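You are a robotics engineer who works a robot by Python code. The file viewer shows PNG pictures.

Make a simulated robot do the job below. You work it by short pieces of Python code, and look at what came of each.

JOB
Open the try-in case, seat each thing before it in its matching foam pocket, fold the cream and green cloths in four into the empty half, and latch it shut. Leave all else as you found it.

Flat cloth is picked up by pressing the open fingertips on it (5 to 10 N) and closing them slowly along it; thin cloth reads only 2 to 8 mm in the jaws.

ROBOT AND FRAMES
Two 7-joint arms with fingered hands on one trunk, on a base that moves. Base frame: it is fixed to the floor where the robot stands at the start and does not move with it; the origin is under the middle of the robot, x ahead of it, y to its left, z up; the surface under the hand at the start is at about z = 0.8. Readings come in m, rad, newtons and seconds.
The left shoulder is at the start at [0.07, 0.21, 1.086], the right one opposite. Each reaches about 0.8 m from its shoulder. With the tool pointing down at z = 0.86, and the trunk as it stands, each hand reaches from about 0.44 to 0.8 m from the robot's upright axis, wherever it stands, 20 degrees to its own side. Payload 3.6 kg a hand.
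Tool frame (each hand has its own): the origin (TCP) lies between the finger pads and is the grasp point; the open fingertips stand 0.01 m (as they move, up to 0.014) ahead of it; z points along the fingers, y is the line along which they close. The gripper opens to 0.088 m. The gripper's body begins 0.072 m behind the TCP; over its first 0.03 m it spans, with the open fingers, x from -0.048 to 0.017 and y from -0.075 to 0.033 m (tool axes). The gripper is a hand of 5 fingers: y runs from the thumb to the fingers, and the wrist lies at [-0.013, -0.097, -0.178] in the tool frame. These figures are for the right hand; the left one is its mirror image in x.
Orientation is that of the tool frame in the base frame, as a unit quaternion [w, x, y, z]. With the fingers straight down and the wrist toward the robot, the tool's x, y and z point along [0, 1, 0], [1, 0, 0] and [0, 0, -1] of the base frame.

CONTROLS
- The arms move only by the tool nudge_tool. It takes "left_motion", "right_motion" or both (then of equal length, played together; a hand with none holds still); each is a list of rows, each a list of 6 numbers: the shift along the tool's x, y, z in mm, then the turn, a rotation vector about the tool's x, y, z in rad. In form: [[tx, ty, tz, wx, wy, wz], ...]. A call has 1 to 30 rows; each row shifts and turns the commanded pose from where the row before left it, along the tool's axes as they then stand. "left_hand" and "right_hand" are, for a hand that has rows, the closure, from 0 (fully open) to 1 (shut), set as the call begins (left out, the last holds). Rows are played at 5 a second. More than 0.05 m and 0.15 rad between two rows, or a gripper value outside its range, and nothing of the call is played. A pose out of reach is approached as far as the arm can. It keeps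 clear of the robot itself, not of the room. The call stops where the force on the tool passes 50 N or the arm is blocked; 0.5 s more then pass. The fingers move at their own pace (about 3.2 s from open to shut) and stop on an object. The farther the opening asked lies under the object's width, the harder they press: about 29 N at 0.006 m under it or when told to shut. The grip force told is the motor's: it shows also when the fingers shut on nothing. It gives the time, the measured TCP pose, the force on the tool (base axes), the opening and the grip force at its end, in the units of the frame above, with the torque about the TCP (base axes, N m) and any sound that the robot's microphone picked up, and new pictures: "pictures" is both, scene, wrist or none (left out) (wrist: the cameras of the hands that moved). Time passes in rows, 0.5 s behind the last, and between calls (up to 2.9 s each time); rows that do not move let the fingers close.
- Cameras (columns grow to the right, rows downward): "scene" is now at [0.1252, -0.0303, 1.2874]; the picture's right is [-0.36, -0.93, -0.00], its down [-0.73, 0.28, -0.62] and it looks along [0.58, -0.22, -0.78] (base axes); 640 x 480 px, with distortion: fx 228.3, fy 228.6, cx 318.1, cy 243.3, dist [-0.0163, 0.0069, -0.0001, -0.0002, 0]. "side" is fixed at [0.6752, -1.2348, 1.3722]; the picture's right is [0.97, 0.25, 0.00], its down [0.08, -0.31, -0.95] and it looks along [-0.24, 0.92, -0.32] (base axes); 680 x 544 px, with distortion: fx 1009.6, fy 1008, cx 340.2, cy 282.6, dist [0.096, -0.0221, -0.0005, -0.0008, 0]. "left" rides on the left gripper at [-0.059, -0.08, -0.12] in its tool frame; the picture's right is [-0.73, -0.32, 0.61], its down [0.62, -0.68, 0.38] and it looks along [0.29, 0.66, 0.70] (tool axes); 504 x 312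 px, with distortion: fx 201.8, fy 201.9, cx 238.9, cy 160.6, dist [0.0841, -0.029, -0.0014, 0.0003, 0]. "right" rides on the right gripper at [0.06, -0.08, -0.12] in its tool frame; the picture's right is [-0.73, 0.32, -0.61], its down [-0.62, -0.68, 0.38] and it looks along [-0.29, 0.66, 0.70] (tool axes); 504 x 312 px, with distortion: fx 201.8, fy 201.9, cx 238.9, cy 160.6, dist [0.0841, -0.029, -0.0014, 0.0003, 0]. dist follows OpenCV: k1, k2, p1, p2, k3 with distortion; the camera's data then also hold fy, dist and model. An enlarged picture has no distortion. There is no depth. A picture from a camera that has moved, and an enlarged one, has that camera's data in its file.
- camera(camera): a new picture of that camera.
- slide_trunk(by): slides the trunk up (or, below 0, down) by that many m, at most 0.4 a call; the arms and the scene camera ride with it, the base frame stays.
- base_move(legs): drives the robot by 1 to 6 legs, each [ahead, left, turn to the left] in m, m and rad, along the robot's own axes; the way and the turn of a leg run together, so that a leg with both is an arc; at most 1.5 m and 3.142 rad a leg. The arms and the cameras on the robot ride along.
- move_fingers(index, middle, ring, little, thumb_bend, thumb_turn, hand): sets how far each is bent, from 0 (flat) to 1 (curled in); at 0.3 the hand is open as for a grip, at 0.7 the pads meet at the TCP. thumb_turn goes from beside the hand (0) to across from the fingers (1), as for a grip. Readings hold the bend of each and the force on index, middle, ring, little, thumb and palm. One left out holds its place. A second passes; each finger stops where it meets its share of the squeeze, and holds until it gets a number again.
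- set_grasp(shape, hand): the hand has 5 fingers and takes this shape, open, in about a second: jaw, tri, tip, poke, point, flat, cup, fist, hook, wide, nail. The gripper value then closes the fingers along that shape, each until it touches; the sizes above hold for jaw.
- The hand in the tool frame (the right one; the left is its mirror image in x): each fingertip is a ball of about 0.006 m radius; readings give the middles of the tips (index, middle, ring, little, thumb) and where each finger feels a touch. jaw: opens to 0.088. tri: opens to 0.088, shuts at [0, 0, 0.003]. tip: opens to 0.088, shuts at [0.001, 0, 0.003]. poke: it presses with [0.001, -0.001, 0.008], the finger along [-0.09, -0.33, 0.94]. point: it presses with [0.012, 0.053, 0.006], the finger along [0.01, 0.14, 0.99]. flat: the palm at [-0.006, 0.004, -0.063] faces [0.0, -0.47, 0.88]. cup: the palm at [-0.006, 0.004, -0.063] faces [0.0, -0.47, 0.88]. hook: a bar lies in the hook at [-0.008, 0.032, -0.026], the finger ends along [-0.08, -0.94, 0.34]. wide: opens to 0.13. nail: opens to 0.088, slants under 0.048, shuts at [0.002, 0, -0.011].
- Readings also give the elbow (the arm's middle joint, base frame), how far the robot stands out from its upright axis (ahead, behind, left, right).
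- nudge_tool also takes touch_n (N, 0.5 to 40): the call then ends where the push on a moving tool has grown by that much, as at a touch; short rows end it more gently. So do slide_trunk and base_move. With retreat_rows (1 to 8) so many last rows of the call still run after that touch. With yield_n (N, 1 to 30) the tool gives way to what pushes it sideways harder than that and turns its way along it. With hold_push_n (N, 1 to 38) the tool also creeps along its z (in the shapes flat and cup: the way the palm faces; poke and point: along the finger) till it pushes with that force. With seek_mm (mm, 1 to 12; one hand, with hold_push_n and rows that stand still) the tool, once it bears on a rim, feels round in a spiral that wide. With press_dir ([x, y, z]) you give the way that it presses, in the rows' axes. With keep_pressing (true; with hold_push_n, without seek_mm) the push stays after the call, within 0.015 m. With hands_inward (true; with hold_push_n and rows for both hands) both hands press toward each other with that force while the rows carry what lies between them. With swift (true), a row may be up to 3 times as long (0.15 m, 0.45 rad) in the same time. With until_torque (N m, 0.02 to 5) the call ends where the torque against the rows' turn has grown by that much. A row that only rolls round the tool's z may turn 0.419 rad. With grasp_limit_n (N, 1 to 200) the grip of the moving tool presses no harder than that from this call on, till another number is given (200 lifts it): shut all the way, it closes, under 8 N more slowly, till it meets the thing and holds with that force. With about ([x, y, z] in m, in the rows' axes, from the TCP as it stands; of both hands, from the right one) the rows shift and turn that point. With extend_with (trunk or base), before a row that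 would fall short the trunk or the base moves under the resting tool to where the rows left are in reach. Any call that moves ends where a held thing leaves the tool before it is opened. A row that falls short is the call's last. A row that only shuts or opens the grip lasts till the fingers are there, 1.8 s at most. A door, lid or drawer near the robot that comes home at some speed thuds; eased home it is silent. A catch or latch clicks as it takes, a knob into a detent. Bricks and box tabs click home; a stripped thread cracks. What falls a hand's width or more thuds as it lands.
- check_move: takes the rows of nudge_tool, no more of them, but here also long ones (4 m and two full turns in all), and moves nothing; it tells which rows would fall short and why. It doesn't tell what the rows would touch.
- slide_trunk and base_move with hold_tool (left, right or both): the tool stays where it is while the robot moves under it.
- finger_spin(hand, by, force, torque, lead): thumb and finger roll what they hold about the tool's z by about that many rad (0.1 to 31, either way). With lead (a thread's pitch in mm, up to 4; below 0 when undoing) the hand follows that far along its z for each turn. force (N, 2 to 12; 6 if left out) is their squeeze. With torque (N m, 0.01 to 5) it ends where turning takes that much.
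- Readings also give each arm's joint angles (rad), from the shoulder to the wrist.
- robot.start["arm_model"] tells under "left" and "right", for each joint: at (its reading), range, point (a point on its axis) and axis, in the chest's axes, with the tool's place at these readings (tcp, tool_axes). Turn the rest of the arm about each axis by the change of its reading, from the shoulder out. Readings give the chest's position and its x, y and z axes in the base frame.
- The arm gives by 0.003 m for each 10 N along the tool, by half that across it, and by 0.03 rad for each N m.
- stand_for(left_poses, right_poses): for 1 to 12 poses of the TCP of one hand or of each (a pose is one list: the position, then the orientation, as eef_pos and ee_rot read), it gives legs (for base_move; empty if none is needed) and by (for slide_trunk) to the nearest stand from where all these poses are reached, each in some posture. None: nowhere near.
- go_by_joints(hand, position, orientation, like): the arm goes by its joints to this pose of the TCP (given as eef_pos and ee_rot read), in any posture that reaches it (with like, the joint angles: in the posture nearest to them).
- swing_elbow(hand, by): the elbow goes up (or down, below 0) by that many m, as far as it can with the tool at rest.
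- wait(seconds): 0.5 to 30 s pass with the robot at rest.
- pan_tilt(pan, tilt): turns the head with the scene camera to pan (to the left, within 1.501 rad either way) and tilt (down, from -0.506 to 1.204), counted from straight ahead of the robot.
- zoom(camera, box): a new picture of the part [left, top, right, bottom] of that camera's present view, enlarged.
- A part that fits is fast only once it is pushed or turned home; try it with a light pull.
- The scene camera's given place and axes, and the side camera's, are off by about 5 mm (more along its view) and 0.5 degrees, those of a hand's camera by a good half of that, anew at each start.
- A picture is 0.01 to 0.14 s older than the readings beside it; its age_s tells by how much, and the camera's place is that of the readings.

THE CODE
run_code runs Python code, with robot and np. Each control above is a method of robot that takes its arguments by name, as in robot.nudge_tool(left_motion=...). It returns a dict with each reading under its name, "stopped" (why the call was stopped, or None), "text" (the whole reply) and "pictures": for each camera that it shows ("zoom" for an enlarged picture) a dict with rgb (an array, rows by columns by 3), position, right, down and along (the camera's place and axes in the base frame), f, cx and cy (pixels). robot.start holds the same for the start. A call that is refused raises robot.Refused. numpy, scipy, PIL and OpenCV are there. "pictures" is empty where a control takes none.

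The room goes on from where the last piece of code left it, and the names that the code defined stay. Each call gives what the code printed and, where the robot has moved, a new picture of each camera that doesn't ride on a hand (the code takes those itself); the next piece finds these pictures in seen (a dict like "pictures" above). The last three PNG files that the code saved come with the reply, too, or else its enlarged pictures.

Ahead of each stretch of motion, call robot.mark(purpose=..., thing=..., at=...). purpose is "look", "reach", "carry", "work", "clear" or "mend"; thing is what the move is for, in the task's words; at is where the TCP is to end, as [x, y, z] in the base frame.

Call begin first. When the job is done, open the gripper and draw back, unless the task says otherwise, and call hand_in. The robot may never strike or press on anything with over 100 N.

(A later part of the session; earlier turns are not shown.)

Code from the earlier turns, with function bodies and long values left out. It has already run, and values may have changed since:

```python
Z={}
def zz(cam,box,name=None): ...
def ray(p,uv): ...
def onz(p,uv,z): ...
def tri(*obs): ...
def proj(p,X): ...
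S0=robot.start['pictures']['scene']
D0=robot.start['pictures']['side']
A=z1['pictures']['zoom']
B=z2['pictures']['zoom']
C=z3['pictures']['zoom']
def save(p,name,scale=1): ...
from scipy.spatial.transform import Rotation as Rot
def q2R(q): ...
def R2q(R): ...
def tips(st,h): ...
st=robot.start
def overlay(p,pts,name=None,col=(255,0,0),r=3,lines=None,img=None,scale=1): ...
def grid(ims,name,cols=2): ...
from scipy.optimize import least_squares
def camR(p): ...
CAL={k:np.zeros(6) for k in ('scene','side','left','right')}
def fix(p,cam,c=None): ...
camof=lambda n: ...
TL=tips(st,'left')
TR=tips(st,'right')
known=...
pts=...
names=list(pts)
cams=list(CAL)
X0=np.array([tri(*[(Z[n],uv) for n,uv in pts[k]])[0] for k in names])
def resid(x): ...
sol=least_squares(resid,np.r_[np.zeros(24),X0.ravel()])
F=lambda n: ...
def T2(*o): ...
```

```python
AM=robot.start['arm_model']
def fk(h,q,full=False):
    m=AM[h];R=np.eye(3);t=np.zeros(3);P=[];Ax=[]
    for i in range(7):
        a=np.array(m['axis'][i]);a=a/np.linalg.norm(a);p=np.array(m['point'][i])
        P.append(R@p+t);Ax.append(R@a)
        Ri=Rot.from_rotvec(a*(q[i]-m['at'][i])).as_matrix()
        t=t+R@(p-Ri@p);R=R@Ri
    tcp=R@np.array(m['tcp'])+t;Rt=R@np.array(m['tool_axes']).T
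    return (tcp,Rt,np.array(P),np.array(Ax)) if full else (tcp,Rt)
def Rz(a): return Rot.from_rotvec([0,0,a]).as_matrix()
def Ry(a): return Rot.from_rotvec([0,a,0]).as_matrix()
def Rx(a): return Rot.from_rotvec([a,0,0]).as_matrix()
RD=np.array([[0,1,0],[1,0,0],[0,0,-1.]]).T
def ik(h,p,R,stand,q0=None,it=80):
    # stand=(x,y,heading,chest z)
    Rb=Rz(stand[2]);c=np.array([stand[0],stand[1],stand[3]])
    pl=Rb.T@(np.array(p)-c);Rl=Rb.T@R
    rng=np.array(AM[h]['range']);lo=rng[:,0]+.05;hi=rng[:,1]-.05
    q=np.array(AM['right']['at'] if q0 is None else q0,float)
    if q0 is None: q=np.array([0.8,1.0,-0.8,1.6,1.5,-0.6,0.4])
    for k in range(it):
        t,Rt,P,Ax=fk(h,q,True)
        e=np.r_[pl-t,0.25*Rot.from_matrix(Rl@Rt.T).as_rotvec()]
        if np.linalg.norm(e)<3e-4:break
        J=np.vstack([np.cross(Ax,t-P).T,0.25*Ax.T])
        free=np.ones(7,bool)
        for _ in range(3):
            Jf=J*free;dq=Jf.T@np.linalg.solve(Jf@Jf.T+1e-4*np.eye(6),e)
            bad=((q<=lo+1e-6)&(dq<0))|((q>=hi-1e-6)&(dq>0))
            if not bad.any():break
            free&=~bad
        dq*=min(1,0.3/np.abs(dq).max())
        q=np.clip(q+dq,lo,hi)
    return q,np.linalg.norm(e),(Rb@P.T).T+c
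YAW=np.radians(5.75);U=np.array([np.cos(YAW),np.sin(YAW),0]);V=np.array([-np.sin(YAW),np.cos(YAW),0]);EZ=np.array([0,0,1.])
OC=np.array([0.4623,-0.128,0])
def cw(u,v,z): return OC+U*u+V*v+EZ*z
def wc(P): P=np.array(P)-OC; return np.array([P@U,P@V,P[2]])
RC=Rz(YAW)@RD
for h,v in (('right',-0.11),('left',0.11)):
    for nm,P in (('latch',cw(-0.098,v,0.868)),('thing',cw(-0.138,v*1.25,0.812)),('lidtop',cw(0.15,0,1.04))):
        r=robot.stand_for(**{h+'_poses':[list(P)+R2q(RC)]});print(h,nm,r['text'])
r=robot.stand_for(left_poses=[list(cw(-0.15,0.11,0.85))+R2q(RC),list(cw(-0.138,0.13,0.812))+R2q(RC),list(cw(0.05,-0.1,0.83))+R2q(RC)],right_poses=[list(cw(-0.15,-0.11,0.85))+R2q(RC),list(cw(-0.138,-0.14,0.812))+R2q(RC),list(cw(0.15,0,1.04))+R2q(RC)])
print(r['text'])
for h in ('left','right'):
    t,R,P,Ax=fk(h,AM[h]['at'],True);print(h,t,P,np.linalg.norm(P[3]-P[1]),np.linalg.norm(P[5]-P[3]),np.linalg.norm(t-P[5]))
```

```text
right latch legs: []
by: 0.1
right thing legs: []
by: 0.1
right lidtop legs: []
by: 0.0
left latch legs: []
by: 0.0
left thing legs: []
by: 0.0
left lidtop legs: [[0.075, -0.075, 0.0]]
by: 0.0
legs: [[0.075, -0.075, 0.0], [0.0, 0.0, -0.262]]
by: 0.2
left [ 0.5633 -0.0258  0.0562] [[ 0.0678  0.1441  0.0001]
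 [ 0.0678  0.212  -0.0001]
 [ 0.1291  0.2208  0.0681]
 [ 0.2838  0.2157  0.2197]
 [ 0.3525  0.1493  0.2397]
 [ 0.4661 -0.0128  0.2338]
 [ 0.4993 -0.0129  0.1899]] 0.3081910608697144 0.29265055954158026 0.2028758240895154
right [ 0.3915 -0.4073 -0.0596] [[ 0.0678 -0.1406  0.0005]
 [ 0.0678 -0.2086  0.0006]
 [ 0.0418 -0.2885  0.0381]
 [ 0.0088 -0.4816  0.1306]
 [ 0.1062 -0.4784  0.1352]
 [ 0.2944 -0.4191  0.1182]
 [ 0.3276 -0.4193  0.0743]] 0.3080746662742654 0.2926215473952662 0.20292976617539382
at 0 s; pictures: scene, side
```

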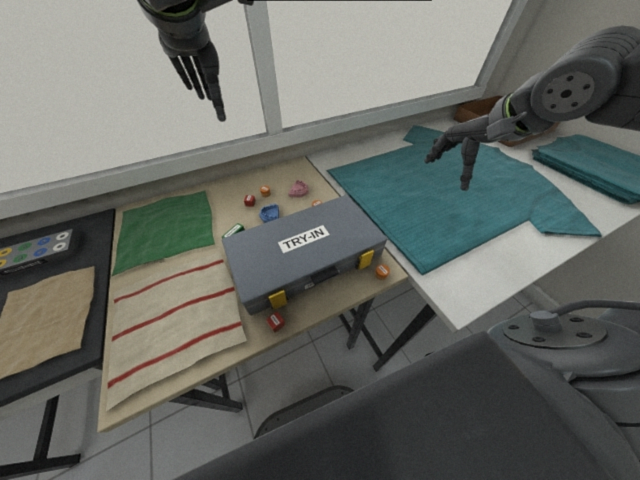

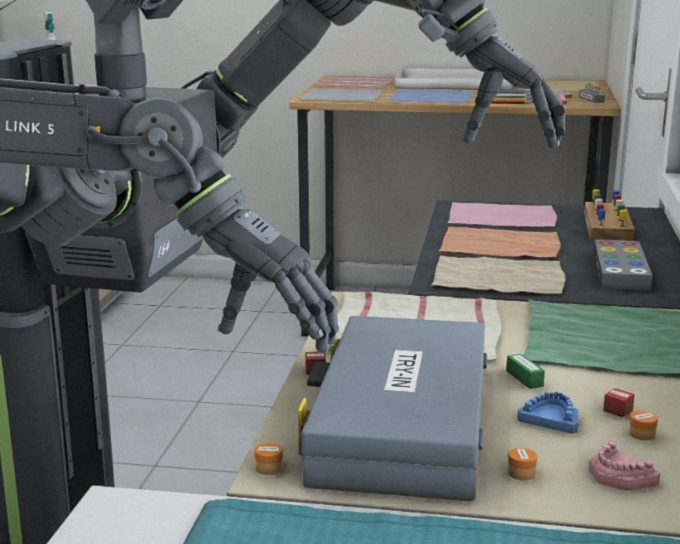

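```python
def margin(h,q):
    rng=np.array(AM[h]['range']);return np.minimum(q-rng[:,0],rng[:,1]-q)
def bestik(h,p,R,stand,n=6,seed=0):
    rs=np.random.RandomState(seed);best=None
    for k in range(n):
        q0=np.array([0.8,1.0,-0.8,1.6,1.5,-0.6,0.4])+(rs.randn(7)*0.5 if k else 0)
        q,e,P=ik(h,p,R,stand,q0,it=50)
        s=(e<1e-3)*(1+margin(h,q).min())-e
        if best is None or s>best[0]:best=(s,q,e,P)
    return best[1:]
for cz in (1.085,1.185,1.285):
  for z in (0.81,1.03):
    print('chest',cz,'z',z)
    for y in (-0.3,-0.15,0,0.12):
        row=[]
        for x in (0.3,0.36,0.42,0.48,0.54,0.6,0.66,0.72,0.78):
            q,e,P=bestik('right',[x,y,z],RD,(0,0,0,cz),n=4)
            row.append('%.2f'%margin('right',q).min() if e<1e-3 else ' -- ')
        print('  y',y,row)
```

```text
chest 1.085 z 0.81
  y -0.3 [' -- ', ' -- ', '0.19', '0.39', '0.41', '0.45', '0.51', '0.58', ' -- ']
  y -0.15 [' -- ', ' -- ', '0.06', '0.09', '0.20', '0.32', '0.44', '0.56', ' -- ']
  y 0 ['0.06', '0.07', '0.11', '0.14', '0.18', '0.30', '0.42', '0.27', ' -- ']
  y 0.12 ['0.05', '0.11', '0.16', '0.21', '0.22', '0.25', '0.07', ' -- ', ' -- ']
chest 1.085 z 1.03
  y -0.3 [' -- ', ' -- ', '0.05', '0.05', '0.06', '0.08', '0.13', '0.21', ' -- ']
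  y -0.15 [' -- ', ' -- ', '0.12', '0.11', '0.10', '0.11', '0.15', '0.23', ' -- ']
  y 0 ['0.10', '0.14', '0.11', '0.22', '0.27', '0.23', '0.26', '0.16', ' -- ']
  y 0.12 ['0.12', '0.10', '0.09', '0.08', '0.08', '0.07', ' -- ', ' -- ', ' -- ']
chest 1.185 z 0.81
  y -0.3 ['0.08', '0.21', '0.38', '0.55', '0.57', '0.62', '0.70', '0.34', ' -- ']
  y -0.15 [' -- ', '0.05', '0.11', '0.21', '0.32', '0.45', '0.59', '0.52', ' -- ']
  y 0 ['0.09', '0.09', '0.14', '0.16', '0.15', '0.38', '0.46', ' -- ', ' -- ']
  y 0.12 [' -- ', '0.10', '0.19', '0.26', '0.29', '0.21', ' -- ', ' -- ', ' -- ']
chest 1.185 z 1.03
  y -0.3 [' -- ', ' -- ', '0.13', '0.15', '0.18', '0.23', '0.30', '0.37', ' -- ']
  y -0.15 [' -- ', ' -- ', '0.07', '0.11', '0.10', '0.19', '0.29', '0.37', ' -- ']
  y 0 [' -- ', '0.07', '0.11', '0.13', '0.15', '0.27', '0.35', '0.34', ' -- ']
  y 0.12 ['0.08', '0.10', '0.13', '0.13', '0.13', '0.15', '0.13', ' -- ', ' -- ']
chest 1.285 z 0.81
  y -0.3 ['0.39', '0.51', '0.66', '0.70', '0.74', '0.82', '0.59', ' -- ', ' -- ']
  y -0.15 ['0.34', '0.35', '0.31', '0.38', '0.49', '0.63', '0.67', ' -- ', ' -- ']
  y 0 ['0.15', '0.12', '0.17', '0.22', '0.36', '0.49', ' -- ', ' -- ', ' -- ']
  y 0.12 ['0.09', '0.13', '0.17', '0.26', '0.20', ' -- ', ' -- ', ' -- ', ' -- ']
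chest 1.285 z 1.03
  y -0.3 [' -- ', ' -- ', '0.17', '0.36', '0.37', '0.41', '0.48', '0.54', ' -- ']
  y -0.15 [' -- ', ' -- ', '0.07', '0.07', '0.18', '0.30', '0.42', '0.52', ' -- ']
  y 0 [' -- ', '0.07', '0.11', '0.15', '0.18', '0.29', '0.41', '0.30', ' -- ']
  y 0.12 ['0.06', '0.10', '0.16', '0.19', '0.21', '0.23', '0.09', ' -- ', ' -- ']
at 0 s; pictures: none, as the robot has not moved
```

```python
Sf=fix(S0,'scene');Df=fix(D0,'side')
print('white corner',onz(Sf,(457,330),0.8),onz(Df,(91,487),0.8),tri((Sf,(457,330)),(Df,(91,487))))
for uv in [(375,370),(349,347),(243,408),(255,433),(350,390),(300,400),(38,475),(80,460)]: print('floor',uv,onz(Sf,uv,0.0),onz(Sf,uv,0.25))
a=zz('scene',[230,280,480,450],'s_floor');b=zz('side',[0,0,340,544],'d_robot');c=zz('side',[560,100,680,330],'d_sill')
```

```text
white corner [ 0.1617 -0.3593  0.8   ] [ 0.1617 -0.3623  0.8   ] (array([ 0.1613, -0.3604,  0.7988]), [0.0006, 0.0006])
floor (375, 370) [ 0.2192 -0.3715  0.    ] [ 0.2011 -0.3056  0.25  ]
floor (349, 347) [ 0.3657 -0.2989  0.    ] [ 0.3191 -0.247   0.25  ]
floor (243, 408) [0.308  0.2734 0.    ] [0.2726 0.2142 0.25  ]
floor (255, 433) [0.1992 0.2407 0.    ] [0.185  0.1879 0.25  ]
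floor (350, 390) [ 0.1893 -0.2167  0.    ] [ 0.1769 -0.1808  0.25  ]
floor (300, 400) [0.2403 0.0189 0.    ] [0.218  0.0091 0.25  ]
floor (38, 475) [0.3977 1.07   0.    ] [0.3449 0.8564 0.25  ]
floor (80, 460) [0.3836 0.9297 0.    ] [0.3335 0.7432 0.25  ]
at 0 s; pictures: 031_zoom.png, 032_zoom.png, 033_zoom.png
```

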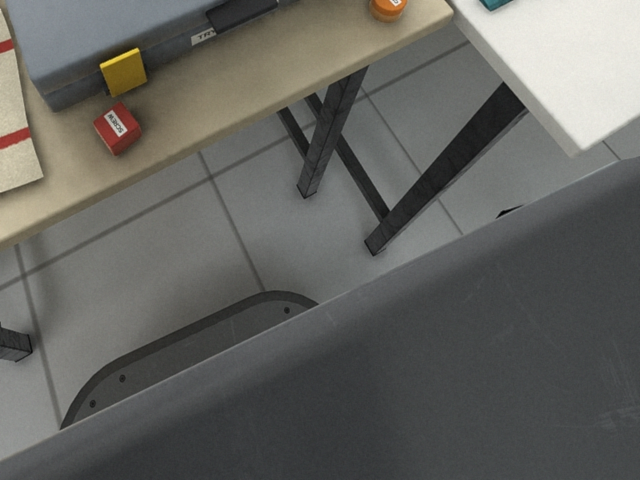

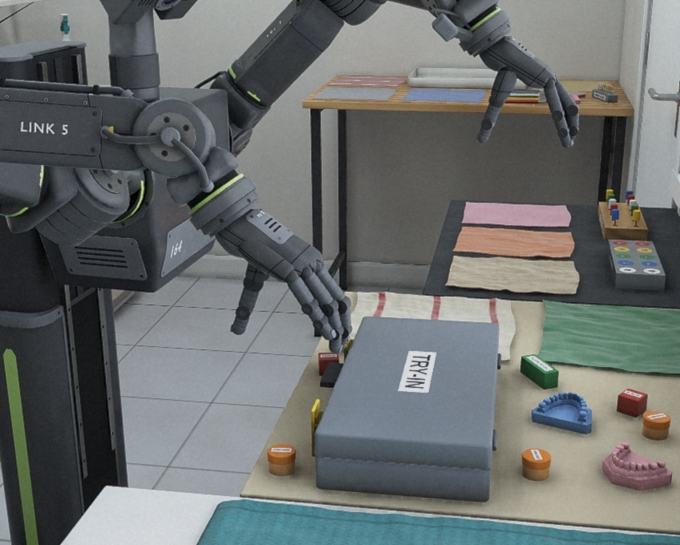

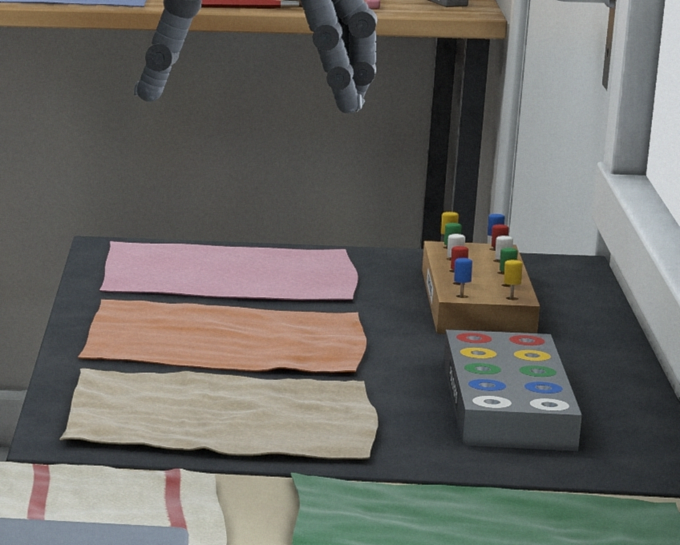

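```python
from scipy.spatial.transform import Slerp
from scipy.interpolate import PchipInterpolator, CubicSpline
ST=dict(robot.start)
def upd(r,show=True):
    global ST
    for k,v in r.items():
        if k not in('pictures',): ST[k]=v
    if show: brief(r)
    return r
def brief(r):
    if r.get('stopped'): print('STOPPED:',r['stopped'])
    for h in('left','right'):
        if h+'_eef_pos' in r:
            print(h[0].upper(),np.array(r[h+'_eef_pos']),'case',wc(r[h+'_eef_pos']),'F',r[h+'_wrist_force'],'gap',r[h+'_finger_gap'],'grip',r[h+'_finger_force'],'ff',r[h+'_finger forces'])
    known_=('clock','left_','right_','trunk travel','robot x','stands out','chest ','head pan')
    for line in r['text'].split('\n'):
        if line.strip() and not line.startswith(known_): print('  >',line)
def pose(h): return np.array(ST[h+'_eef_pos'],float),q2R(ST[h+'_ee_rot'])
def stand(): 
    x,y,a=ST['robot x, y, heading'];c=ST['chest position'];return (c[0],c[1],a,c[2])
tgt=cw(-0.56,0.01,0);x,y,a=ST['robot x, y, heading']
robot.mark(purpose='reach',thing='try-in case latches',at=list(cw(-0.098,-0.11,0.87)))
d=Rz(-a-YAW/2)@(tgt-np.array([x,y,0]));print(tgt,d)
r=upd(robot.base_move(legs=[[float(d[0]),float(d[1]),float(YAW-a)]]))
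print(r['text'])
r=upd(robot.slide_trunk(by=0.2,hold_tool='both'))
r=upd(robot.pan_tilt(pan=0.0,tilt=1.0))
print(r['text'])
```

```text
[-0.0959 -0.1742  0.    ] [-0.1042 -0.1663  0.    ]
L [ 0.4716 -0.1453  1.1396] case [ 0.0075 -0.0181  1.1396] F [1.2, 0.0, -0.4] gap 0.0877 grip 0.1 ff [0.0, 0.0, 0.0, 0.0, 0.0, 0.0]
R [ 0.3393 -0.5419  1.0227] case [-0.1638 -0.3995  1.0227] F [0.2, -0.1, 0.0] gap 0.0877 grip 0.0 ff [0.0, 0.0, 0.1, 0.0, 0.0, 0.1]
clock: 2.0
left_eef_pos: [0.4716, -0.1453, 1.1396]
left_ee_rot: [-0.002, 0.67, 0.743, 0.001]
left_wrist_force: [1.2, 0.0, -0.4]
left_wrist_torque: [0.0, 0.11, -0.01]
left_finger_gap: 0.0877
left_finger_force: 0.1
left_shape: jaw
left_bend: [0.3, 0.3, 0.3, 0.3, 0.3, 0.97]
left_finger forces: [0.0, 0.0, 0.0, 0.0, 0.0, 0.0]
left_fingertips: [[-0.0049, 0.049, 0.0012], [0.0087, 0.0503, 0.0026], [0.0229, 0.0502, -0.0002], [0.0358, 0.048, -0.016], [-0.0003, -0.0497, 0.0009]]
left_joint angles: [2.407, 0.093, -2.056, 1.283, 1.908, -1.192, 1.077]
left_elbow: [0.167, 0.069, 1.305]
right_eef_pos: [0.3393, -0.5419, 1.0227]
right_ee_rot: [-0.002, 0.67, 0.742, -0.001]
right_wrist_force: [0.2, -0.1, 0.0]
right_wrist_torque: [0.01, 0.05, 0.0]
right_finger_gap: 0.0877
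right_finger_force: 0.0
right_shape: jaw
right_bend: [0.3, 0.3, 0.3, 0.3, 0.3, 0.97]
right_finger forces: [0.0, 0.0, 0.1, 0.0, 0.0, 0.1]
right_fingertips: [[0.0048, 0.0492, 0.0017], [-0.0089, 0.05, 0.0023], [-0.0231, 0.0496, -0.0004], [-0.0365, 0.0477, -0.0157], [-0.0002, -0.0504, 0.0011]]
right_joint angles: [0.609, 2.089, -0.487, 2.169, 1.782, -0.876, 0.401]
right_elbow: [-0.035, -0.653, 1.215]
trunk travel left (down, up): [-0.621, 0.319]
robot x, y, heading: [-0.0958, -0.1707, 0.104]
stands out: [0.63, 0.27, 0.28, 0.56]
chest position: [-0.0939, -0.1756, 1.0855]
chest axes: [[0.9947, 0.1026, -0.0014], [-0.1026, 0.9947, 0.0027], [0.0016, -0.0026, 1.0]]
head pan, tilt: [-0.372, 0.897]
L [ 0.472  -0.1442  1.1385] case [ 0.008  -0.0171  1.1385] F [0.1, 0.0, -0.1] gap 0.0877 grip 0.1 ff [0.1, 0.0, 0.0, 0.0, 0.0, 0.0]
R [ 0.34   -0.5408  1.0224] case [-0.163  -0.3985  1.0224] F [0.0, -0.6, -0.2] gap 0.0877 grip 0.1 ff [0.0, 0.0, 0.1, 0.0, 0.0, 0.1]
L [ 0.4719 -0.1443  1.1389] case [ 0.0079 -0.0172  1.1389] F [0.3, 0.3, 0.0] gap 0.0877 grip 0.1 ff [0.0, 0.0, 0.0, 0.1, 0.1, 0.1]
R [ 0.34   -0.5409  1.0227] case [-0.1631 -0.3986  1.0227] F [-0.3, -0.7, -0.3] gap 0.0877 grip 0.1 ff [0.0, 0.0, 0.1, 0.1, 0.1, 0.1]
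clock: 6.9
left_eef_pos: [0.4719, -0.1443, 1.1389]
left_ee_rot: [-0.002, 0.67, 0.743, -0.001]
left_wrist_force: [0.3, 0.3, 0.0]
left_wrist_torque: [-0.03, 0.02, -0.02]
left_finger_gap: 0.0877
left_finger_force: 0.1
left_shape: jaw
left_bend: [0.3, 0.3, 0.3, 0.3, 0.3, 0.97]
left_finger forces: [0.0, 0.0, 0.0, 0.1, 0.1, 0.1]
left_fingertips: [[-0.0049, 0.049, 0.0012], [0.0087, 0.0503, 0.0026], [0.0229, 0.0502, -0.0002], [0.0358, 0.048, -0.016], [-0.0003, -0.0497, 0.0009]]
left_joint angles: [2.22, 0.044, -2.297, 1.597, 1.553, -0.846, 1.559]
left_elbow: [0.208, 0.061, 1.454]
right_eef_pos: [0.34, -0.5409, 1.0227]
right_ee_rot: [-0.001, 0.67, 0.742, -0.001]
right_wrist_force: [-0.3, -0.7, -0.3]
right_wrist_torque: [0.09, -0.04, 0.03]
right_finger_gap: 0.0877
right_finger_force: 0.1
right_shape: jaw
right_bend: [0.3, 0.3, 0.3, 0.3, 0.3, 0.97]
right_finger forces: [0.0, 0.0, 0.1, 0.1, 0.1, 0.1]
right_fingertips: [[0.0048, 0.0492, 0.0017], [-0.0089, 0.05, 0.0023], [-0.0231, 0.0496, -0.0004], [-0.0365, 0.0477, -0.0157], [-0.0002, -0.0504, 0.0011]]
right_joint angles: [0.476, 1.845, -0.942, 2.213, 0.941, -0.55, 0.883]
right_elbow: [0.014, -0.676, 1.345]
trunk travel left (down, up): [-0.821, 0.119]
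robot x, y, heading: [-0.0958, -0.1708, 0.104]
stands out: [0.63, 0.27, 0.28, 0.58]
chest position: [-0.0926, -0.1749, 1.2834]
chest axes: [[0.9947, 0.1029, -0.0022], [-0.1029, 0.9947, 0.0017], [0.0024, -0.0015, 1.0]]
head pan, tilt: [0.0, 0.998]
at 7 s; pictures: scene, side
```

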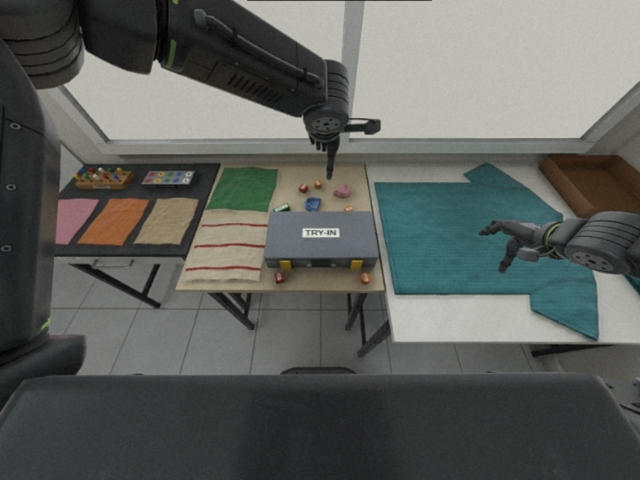

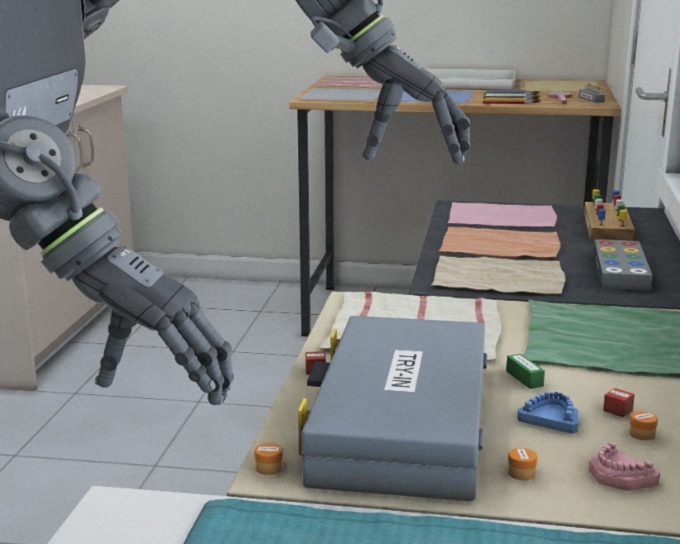

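```python
def zf(cam,box,name=None):
    p=robot.zoom(camera=cam,box=[int(round(b)) for b in box])['pictures']['zoom'];p=fix(p,cam)
    if name: Z[name]=p
    return p
def look(cam): return fix(robot.camera(camera=cam)['pictures'][cam],cam)
def rect(u0,u1,v0,v1,z): return [cw(u0,v0,z),cw(u1,v0,z),cw(u1,v1,z),cw(u0,v1,z),cw(u0,v0,z)]
model=[rect(-0.093,0.093,-0.1765,0.1765,0.868),rect(-0.107,-0.103,-0.126,-0.094,0.869),rect(-0.107,-0.103,0.094,0.126,0.869),rect(-0.115,-0.093,-0.03,0.03,0.861)]
lab=np.array([[0.4739,-0.0661,0.8693],[0.4857,-0.1856,0.8692],[0.451,-0.1891,0.8692],[0.4393,-0.0695,0.8694],[0.3376,-0.2801,0.8254],[0.3152,-0.0097,0.8253]])
a=zf('scene',[255,200,385,298],'s1');b=zf('side',[290,315,400,470],'d1')
overlay(a,lab,'o1.png',lines=model,scale=2);overlay(b,np.vstack([lab]),'o2.png',lines=model,scale=2)
```

```text
at 7 s; pictures: o1.png, o2.png
```

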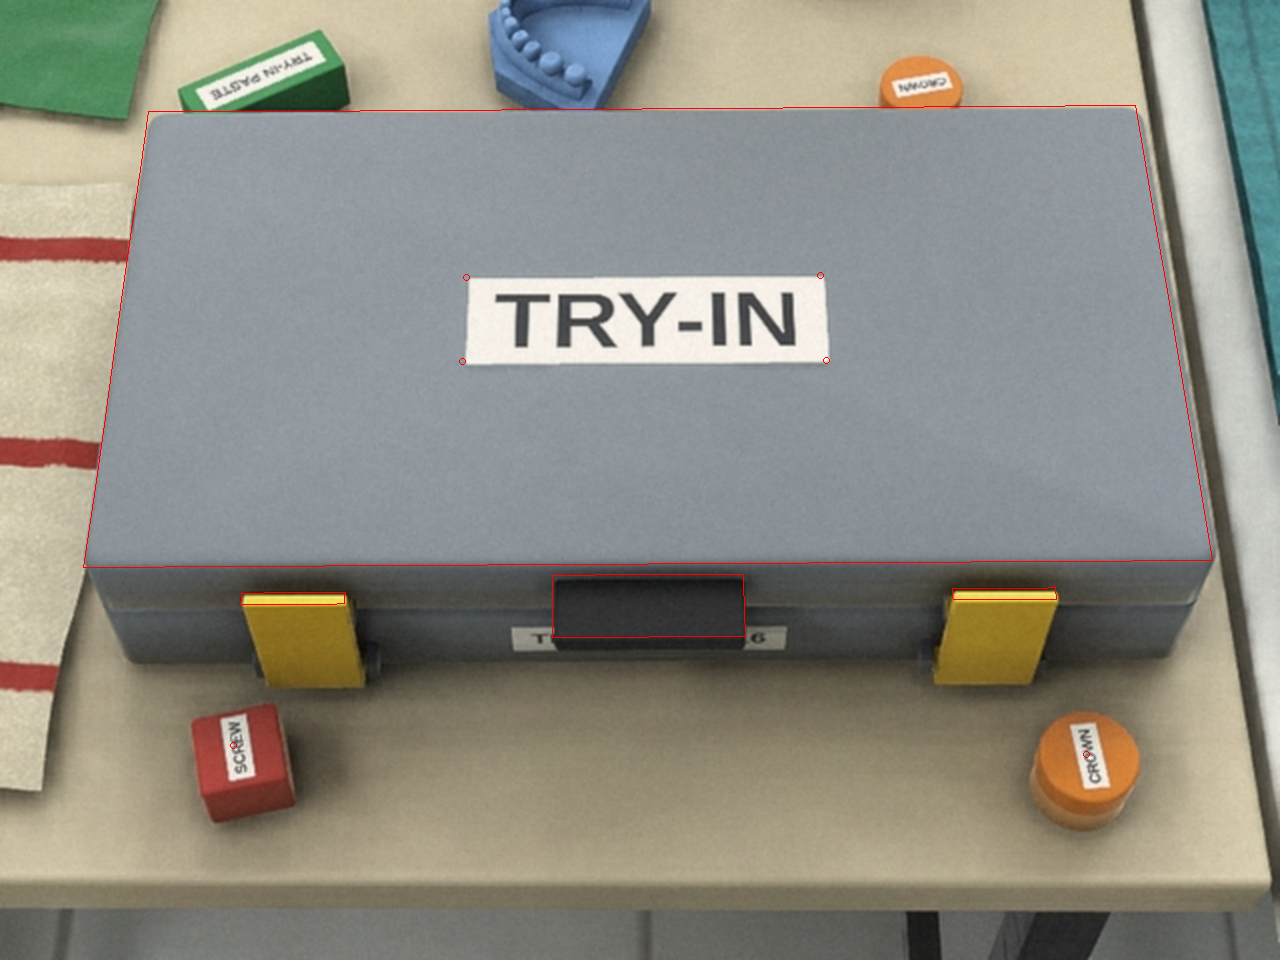

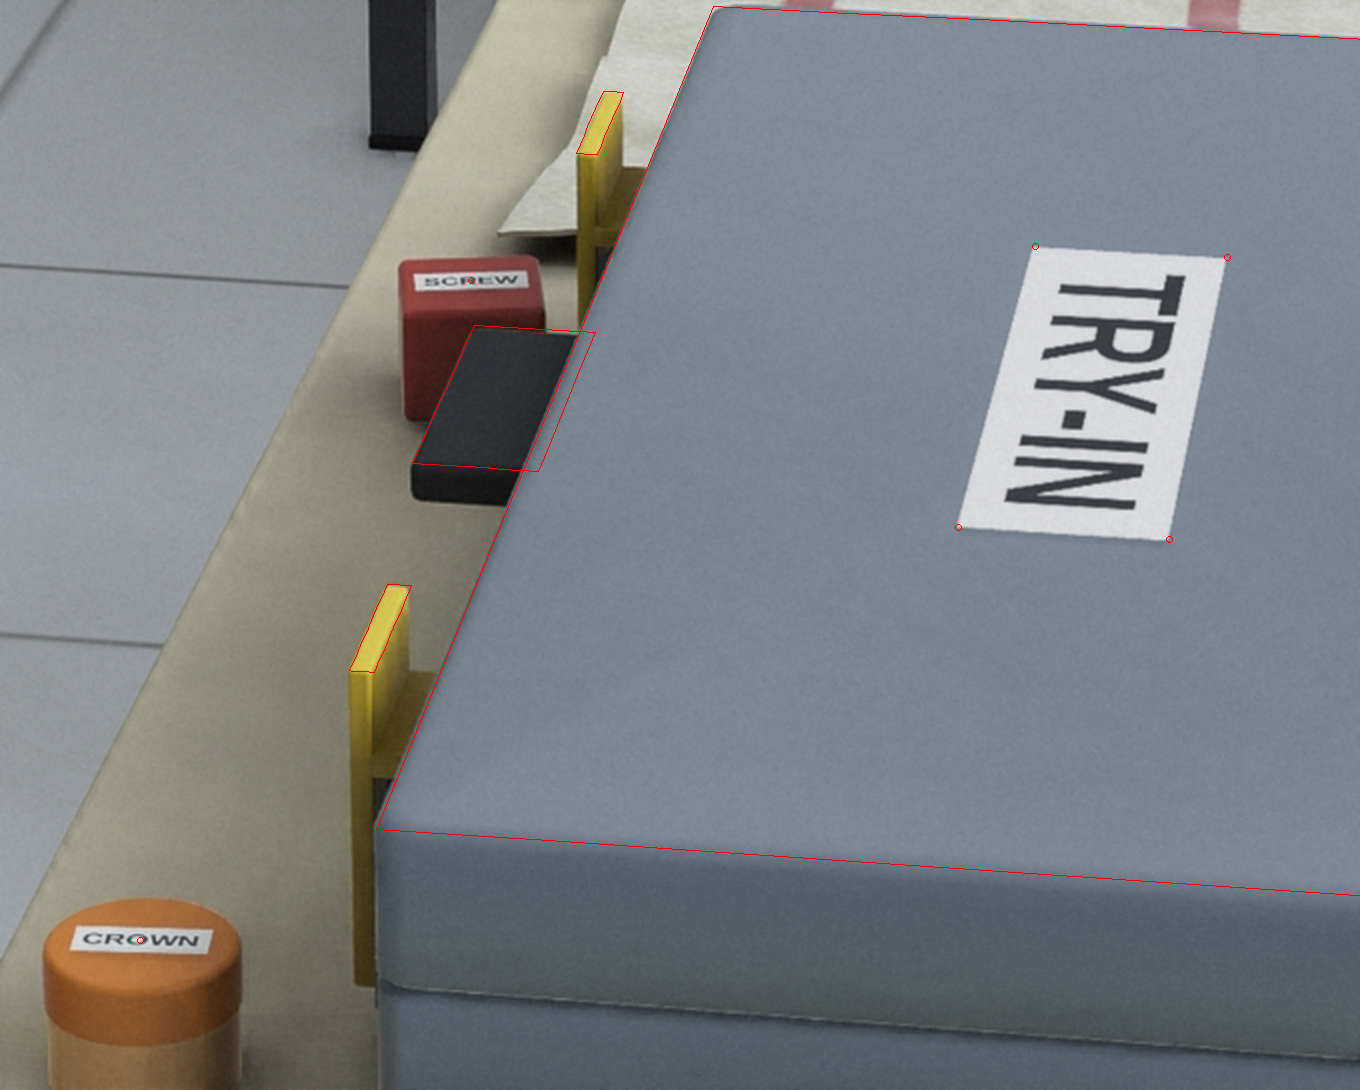

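```python
print('hinge latch',wc(tri((Z['s1'],(462,329)),(F('s_latchR'),(217,271)))[0]))
def dense(p0,R0,keys,blend=0.03,N=400):
    P=np.array([p0]+[k[0] for k in keys],float);Rs=[R0]
    for k in keys: Rs.append(Rs[-1] if k[1] is None else k[1])
    RR=Rot.from_matrix(np.array(Rs))
    seg=np.maximum(np.linalg.norm(np.diff(P,axis=0),axis=1),0.3*(RR[1:]*RR[:-1].inv()).magnitude())+1e-6
    s=np.r_[0,np.cumsum(seg)];t=np.linspace(0,s[-1],N)
    Pd=np.stack([np.interp(t,s,P[:,i]) for i in range(3)],1);Q=Slerp(s,RR)(np.clip(t,0,s[-1])).as_quat()
    for i in range(1,N):
        if Q[i]@Q[i-1]<0: Q[i]*=-1
    w=int(min(blend/s[-1]*N,N//3))
    if w>=2 and len(keys)>1:
        ker=np.hanning(2*w+1);ker/=ker.sum()
        def sm(A):
            E=np.vstack([2*A[0]-A[w:0:-1],A,2*A[-1]-A[-2:-w-2:-1]])
            return np.stack([np.convolve(E[:,i],ker,'valid') for i in range(A.shape[1])],1)
        Pd=sm(Pd);Q=sm(Q)
    return t,Pd,Rot.from_quat(Q)
def prof(n,ease):
    a,b=ease;w=np.ones(n)
    for i in range(n):
        if a: w[i]=min(w[i],(i+1)/(a+1))
        if b: w[i]=min(w[i],(n-i)/(b+1))
    return np.cumsum(w)/w.sum(),w.max()/w.sum()
def torows(p0,R0,PP,RR):
    rows=[]
    for p,R in zip(PP,RR):
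        rows.append([float(x) for x in np.r_[R0.T@(p-p0)*1000,Rot.from_matrix(R0.T@R).as_rotvec()]]);p0,R0=p,R
    return rows
def plan(left=None,right=None,v=0.2,ease=(2,3),blend=0.04,n=None,start=None,still=0):
    D={};S={}
    for h,k in(('left',left),('right',right)):
        if k is not None:
            S[h]=(start or {}).get(h) or pose(h);D[h]=dense(*S[h],k,blend)
    L=max(d[0][-1] for d in D.values())
    if n is None:
        n=1
        while prof(n,ease)[1]*L>min(v*0.2,0.043):n+=1
    f=prof(n,ease)[0];out={}
    for h,(t,Pd,Rd) in D.items():
        tt=np.clip(f*t[-1],0,t[-1])
        PP=np.stack([np.interp(tt,t,Pd[:,i]) for i in range(3)],1);RR=Slerp(t,Rd)(tt).as_matrix()
        out[h+'_motion']=torows(*S[h],PP,RR)+[[0.]*6]*still
    return out
def chk(**kw):
    m=plan(**kw);r=robot.check_move(**m);print(len(list(m.values())[0]),'rows:',r['text']);return r
def go(left=None,right=None,v=0.2,ease=(2,3),blend=0.04,n=None,start=None,still=0,show=True,**kw):
    m=plan(left,right,v,ease,blend,n,start,still)
    r=upd(robot.nudge_tool(**m,**kw),show)
    if show:
        for h,k in(('left',left),('right',right)):
            if k is not None: print('  err',h,(pose(h)[0]-k[-1][0])*1000,'mm  q',ST[h+'_joint angles'])
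    return r
Lk=[(cw(-0.035,0.10,0.95),RC),(cw(-0.035,0.11,0.892),RC)]
Rk=[(cw(-0.135,-0.13,0.96),RC),(cw(-0.131,-0.101,0.90),RC)]
chk(left=Lk,right=Rk)
```

```text
hinge latch [-0.0983 -0.092   0.8132]
12 rows: every row is in reach
left fingertips at the last pose, as now bent (base frame): [[0.465, -0.021, 0.891], [0.465, -0.007, 0.89], [0.463, 0.007, 0.893], [0.46, 0.02, 0.909], [0.366, -0.026, 0.892]]
right fingertips at the last pose, as now bent (base frame): [[0.389, -0.231, 0.899], [0.391, -0.244, 0.898], [0.393, -0.258, 0.901], [0.392, -0.271, 0.917], [0.291, -0.245, 0.9]]
at 7 s; pictures: scene, side
```

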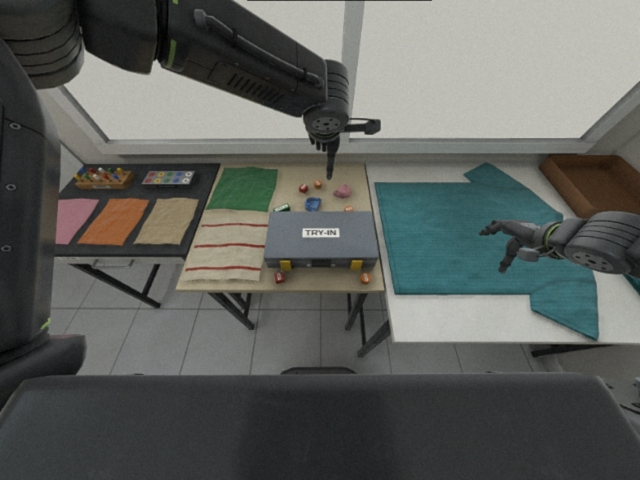

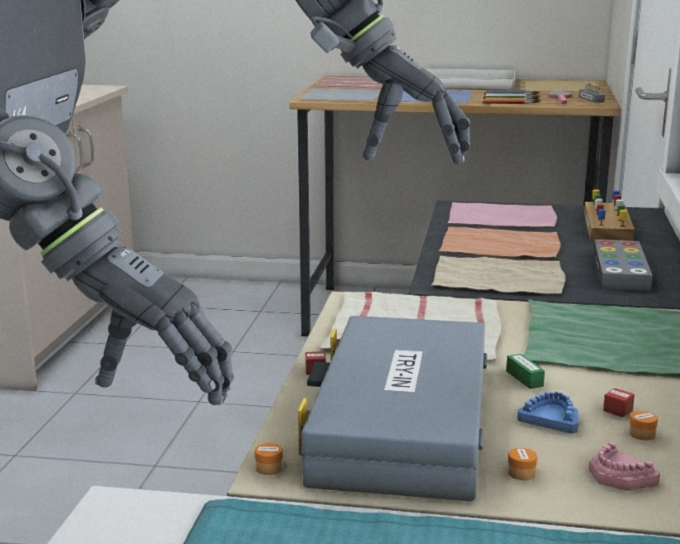

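```python
robot.mark(purpose='reach',thing='right latch of the try-in case',at=list(cw(-0.130,-0.101,0.892)))
Lk=[(cw(-0.045,0.10,0.95),RC),(cw(-0.045,0.11,0.888),RC)]
Rk=[(cw(-0.135,-0.13,0.96),RC),(cw(-0.130,-0.101,0.892),RC)]
r=go(left=Lk,right=Rk,left_hand=0.4,right_hand=0.4)
def ctips(h): return np.array([wc(p) for p in tips(ST,h)])
print(ST['right_fingertips'],ST['right_bend']);print(ctips('right'));print(ctips('left'))
b=zf('side',[240,320,380,460],'d2');overlay(b,tips(ST,'right'),'o2.png',lines=model)
c=look('right');overlay(c,tips(ST,'right'),'o1.png',lines=model,scale=2)
```

```text
L [ 0.4058 -0.0213  0.8891] case [-0.0455  0.1118  0.8891] F [0.7, -0.3, 0.0] gap 0.0524 grip 0.0 ff [0.0, 0.0, 0.0, 0.1, 0.0, 0.0]
R [ 0.3419 -0.241   0.8925] case [-0.1311 -0.1004  0.8925] F [0.3, -0.5, 0.1] gap 0.0551 grip 0.0 ff [0.0, 0.0, 0.1, 0.0, 0.1, 0.1]
  > left joints allow a turn about the tool's z of: [1.047, -1.92]
  > right joints allow a turn about the tool's z of: [0.0, -1.222]
  err left [-0.7057  1.7619  1.1   ] mm  q [1.468, 0.506, -2.178, 1.791, 0.508, -0.998, 1.855]
  err right [-1.1731  0.5163  0.5   ] mm  q [0.827, 0.763, -1.511, 2.105, 0.229, -1.358, 1.478]
[[0.0044, 0.0326, 0.0037], [-0.0085, 0.0321, 0.0031], [-0.0223, 0.0321, 0.0002], [-0.0351, 0.0351, -0.01], [0.0005, -0.0327, 0.0024]] [0.46, 0.46, 0.46, 0.46, 0.44, 1.0]
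[[-0.0985 -0.0959  0.8887]
 [-0.099  -0.1088  0.8893]
 [-0.099  -0.1226  0.8922]
 [-0.0959 -0.1354  0.9024]
 [-0.1638 -0.0999  0.8902]]
[[-0.0129  0.1066  0.8854]
 [-0.0135  0.1208  0.8857]
 [-0.0127  0.1353  0.8882]
 [-0.0124  0.1475  0.8989]
 [-0.0792  0.1122  0.8873]]
at 11 s; pictures: scene, side, o2.png, o1.png
```

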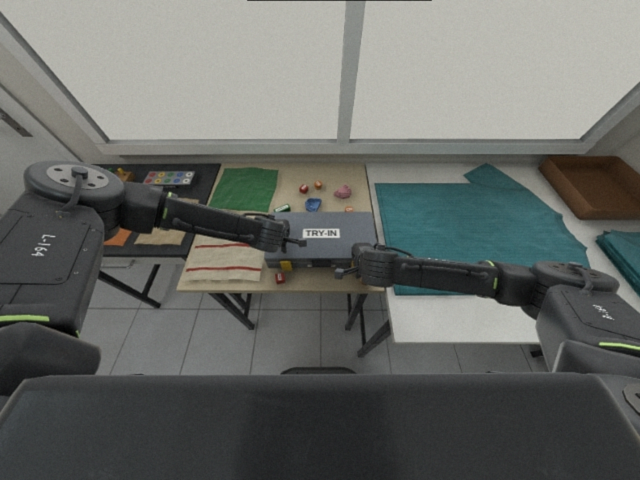

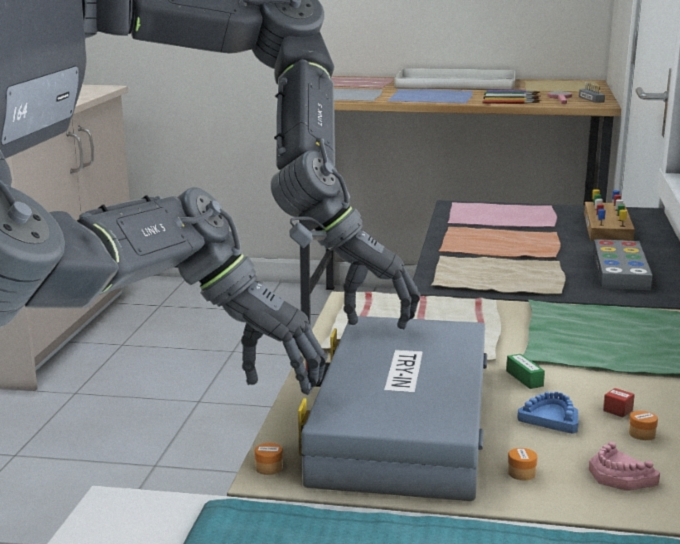

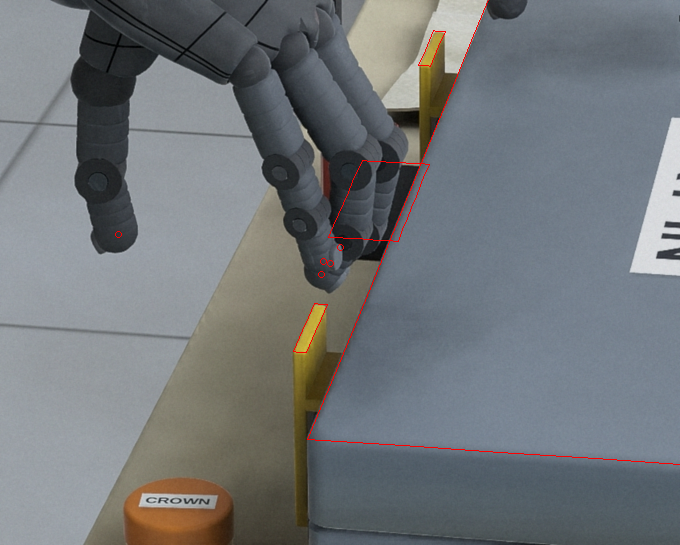

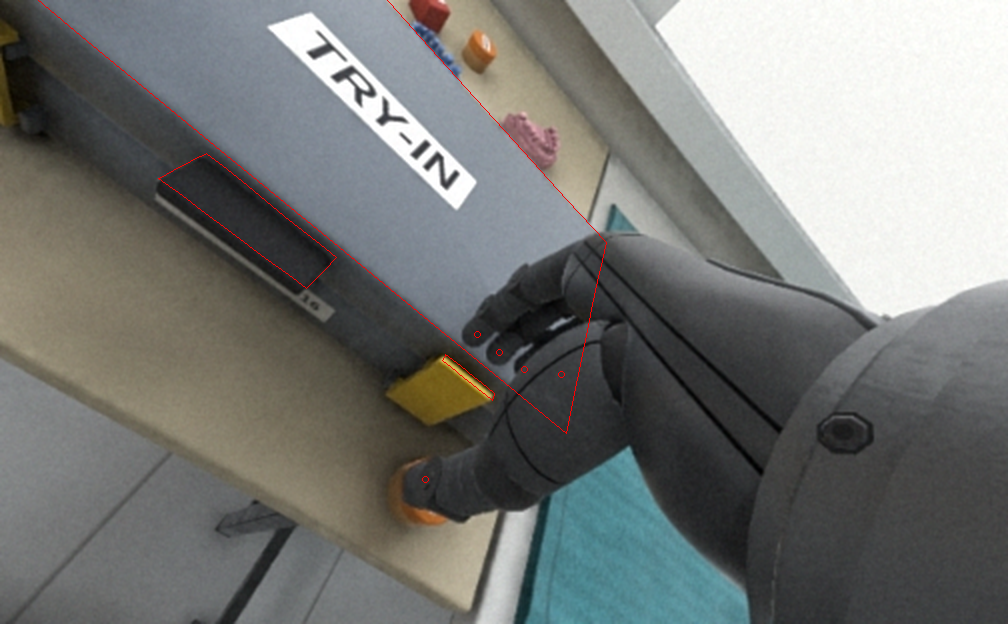

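```python
robot.mark(purpose='work',thing='try-in case (steady it by the lid)',at=list(cw(-0.045,0.11,0.876)))
r=upd(robot.nudge_tool(left_motion=[[0,0,5,0,0,0],[0,0,4,0,0,0]]+[[0]*6]*4,hold_push_n=14,keep_pressing=True))
robot.mark(purpose='reach',thing='right latch of the try-in case',at=list(cw(-0.130,-0.102,0.872)))
r=go(right=[(cw(-0.1305,-0.102,0.868),RC)],n=6,ease=(0,2),touch_n=6)
print(ctips('right'))
b=zf('side',[240,350,350,460],'d2')
```

```text
L [ 0.4068 -0.0226  0.8776] case [-0.0447  0.1104  0.8776] F [0.4, 1.2, 15.7] gap 0.0521 grip 0.0 ff [0.6, 4.4, 0.1, 0.0, 10.4, 0.0]
R [ 0.3414 -0.2407  0.8933] case [-0.1316 -0.1     0.8933] F [-0.3, -0.7, -0.3] gap 0.0551 grip 0.1 ff [0.0, 0.1, 0.1, 0.1, 0.1, 0.0]
  > left joints allow a turn about the tool's z of: [2.618, -1.92]
STOPPED: stopped in row 6 (right hand): the force on the tool changed by as much as was asked; the commanded pose now lies on the row's line, as far along as the tool got
L [ 0.4067 -0.0227  0.8777] case [-0.0448  0.1103  0.8777] F [1.5, 0.4, 13.7] gap 0.0462 grip 1.2 ff [2.4, 0.3, 0.1, 0.0, 11.1, 0.0]
R [ 0.3428 -0.2426  0.8729] case [-0.1304 -0.1021  0.8729] F [-1.2, -0.4, 2.6] gap 0.0547 grip 0.0 ff [1.7, 3.3, 0.0, 0.0, 0.1, 0.0]
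  > right joints allow a turn about the tool's z of: [0.175, -1.222]
  > stopped in row 6 (right hand): the force on the tool changed by as much as was asked; the commanded pose now lies on the row's line, as far along as the tool got
  err right [ 0.1242 -0.0387  4.9   ] mm  q [0.791, 0.752, -1.52, 2.049, 0.176, -1.307, 1.487]
[[-0.0978 -0.0976  0.8694]
 [-0.0999 -0.111   0.8707]
 [-0.0982 -0.1243  0.8729]
 [-0.0953 -0.1371  0.8831]
 [-0.1631 -0.1016  0.8703]]
at 14 s; pictures: scene, side, 048_zoom.png
```

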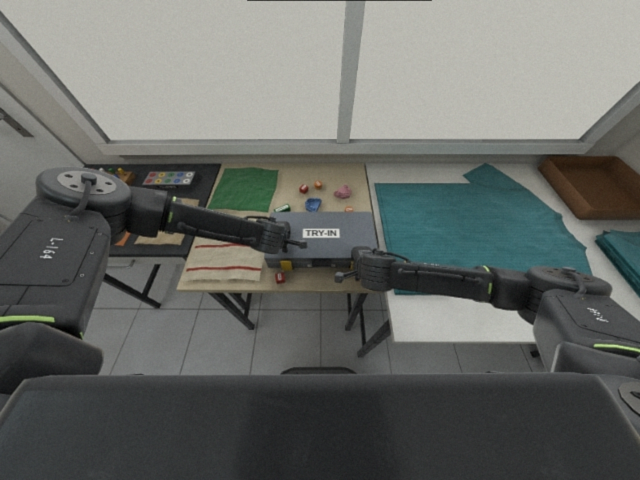

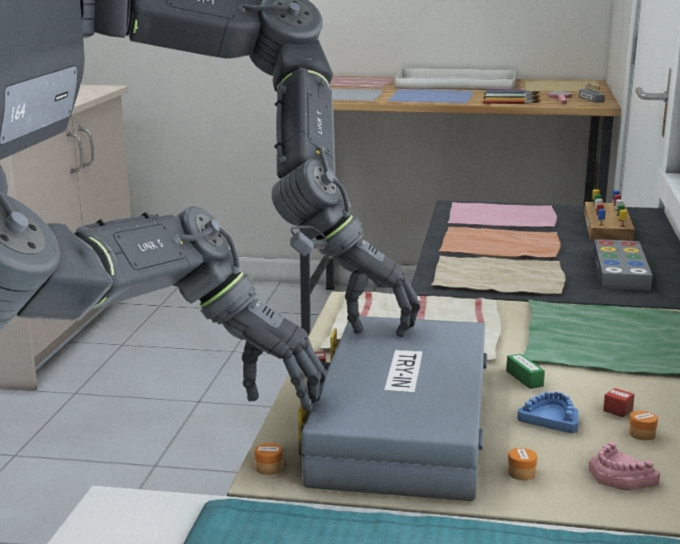

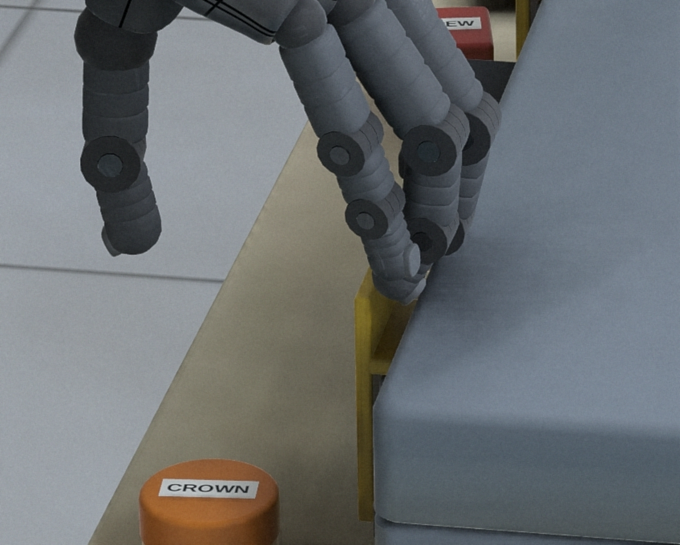

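```python
def latch_arc(v,phis,rs,off=(-0.032,0.0035)):
    return [(cw(-0.097-r*np.sin(np.radians(f))+off[0],v,0.815+r*np.cos(np.radians(f))+off[1]),RC) for f,r in zip(phis,rs)]
K=latch_arc(-0.102,[5,10,20,30,42],[0.051,0.049,0.048,0.048,0.048])
print(robot.check_move(**plan(right=K,n=9,blend=0.004))['text'])
robot.mark(purpose='work',thing='right latch of the try-in case',at=list(K[-1][0]))
r=go(right=K,n=9,ease=(2,1),blend=0.004,touch_n=28)
print(ctips('right'))
b=zf('side',[240,350,350,480],'d2')
```

```text
every row is in reach
right fingertips at the last pose, as now bent (base frame): [[0.344, -0.237, 0.849], [0.344, -0.251, 0.85], [0.347, -0.265, 0.853], [0.351, -0.278, 0.863], [0.279, -0.248, 0.851]]
L [ 0.4071 -0.0228  0.8777] case [-0.0444  0.1102  0.8777] F [1.8, 0.6, 13.6] gap 0.047 grip 0.9 ff [1.8, 0.3, 0.0, 0.1, 11.9, 0.1]
R [ 0.3117 -0.2455  0.8538] case [-0.1616 -0.1018  0.8538] F [0.7, -0.3, 0.0] gap 0.0557 grip 0.1 ff [0.3, 0.0, 0.0, 0.0, 0.0, 0.0]
  > right joints allow a turn about the tool's z of: [0.0, -1.396]
  err right [-0.5116  0.1289 -0.371 ] mm  q [0.716, 0.761, -1.548, 2.082, 0.089, -1.325, 1.532]
[[-0.129  -0.0974  0.85  ]
 [-0.1296 -0.1115  0.8506]
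 [-0.1295 -0.1241  0.8535]
 [-0.1264 -0.1369  0.8637]
 [-0.1943 -0.1014  0.8515]]
at 16 s; pictures: scene, side, 052_zoom.png
```

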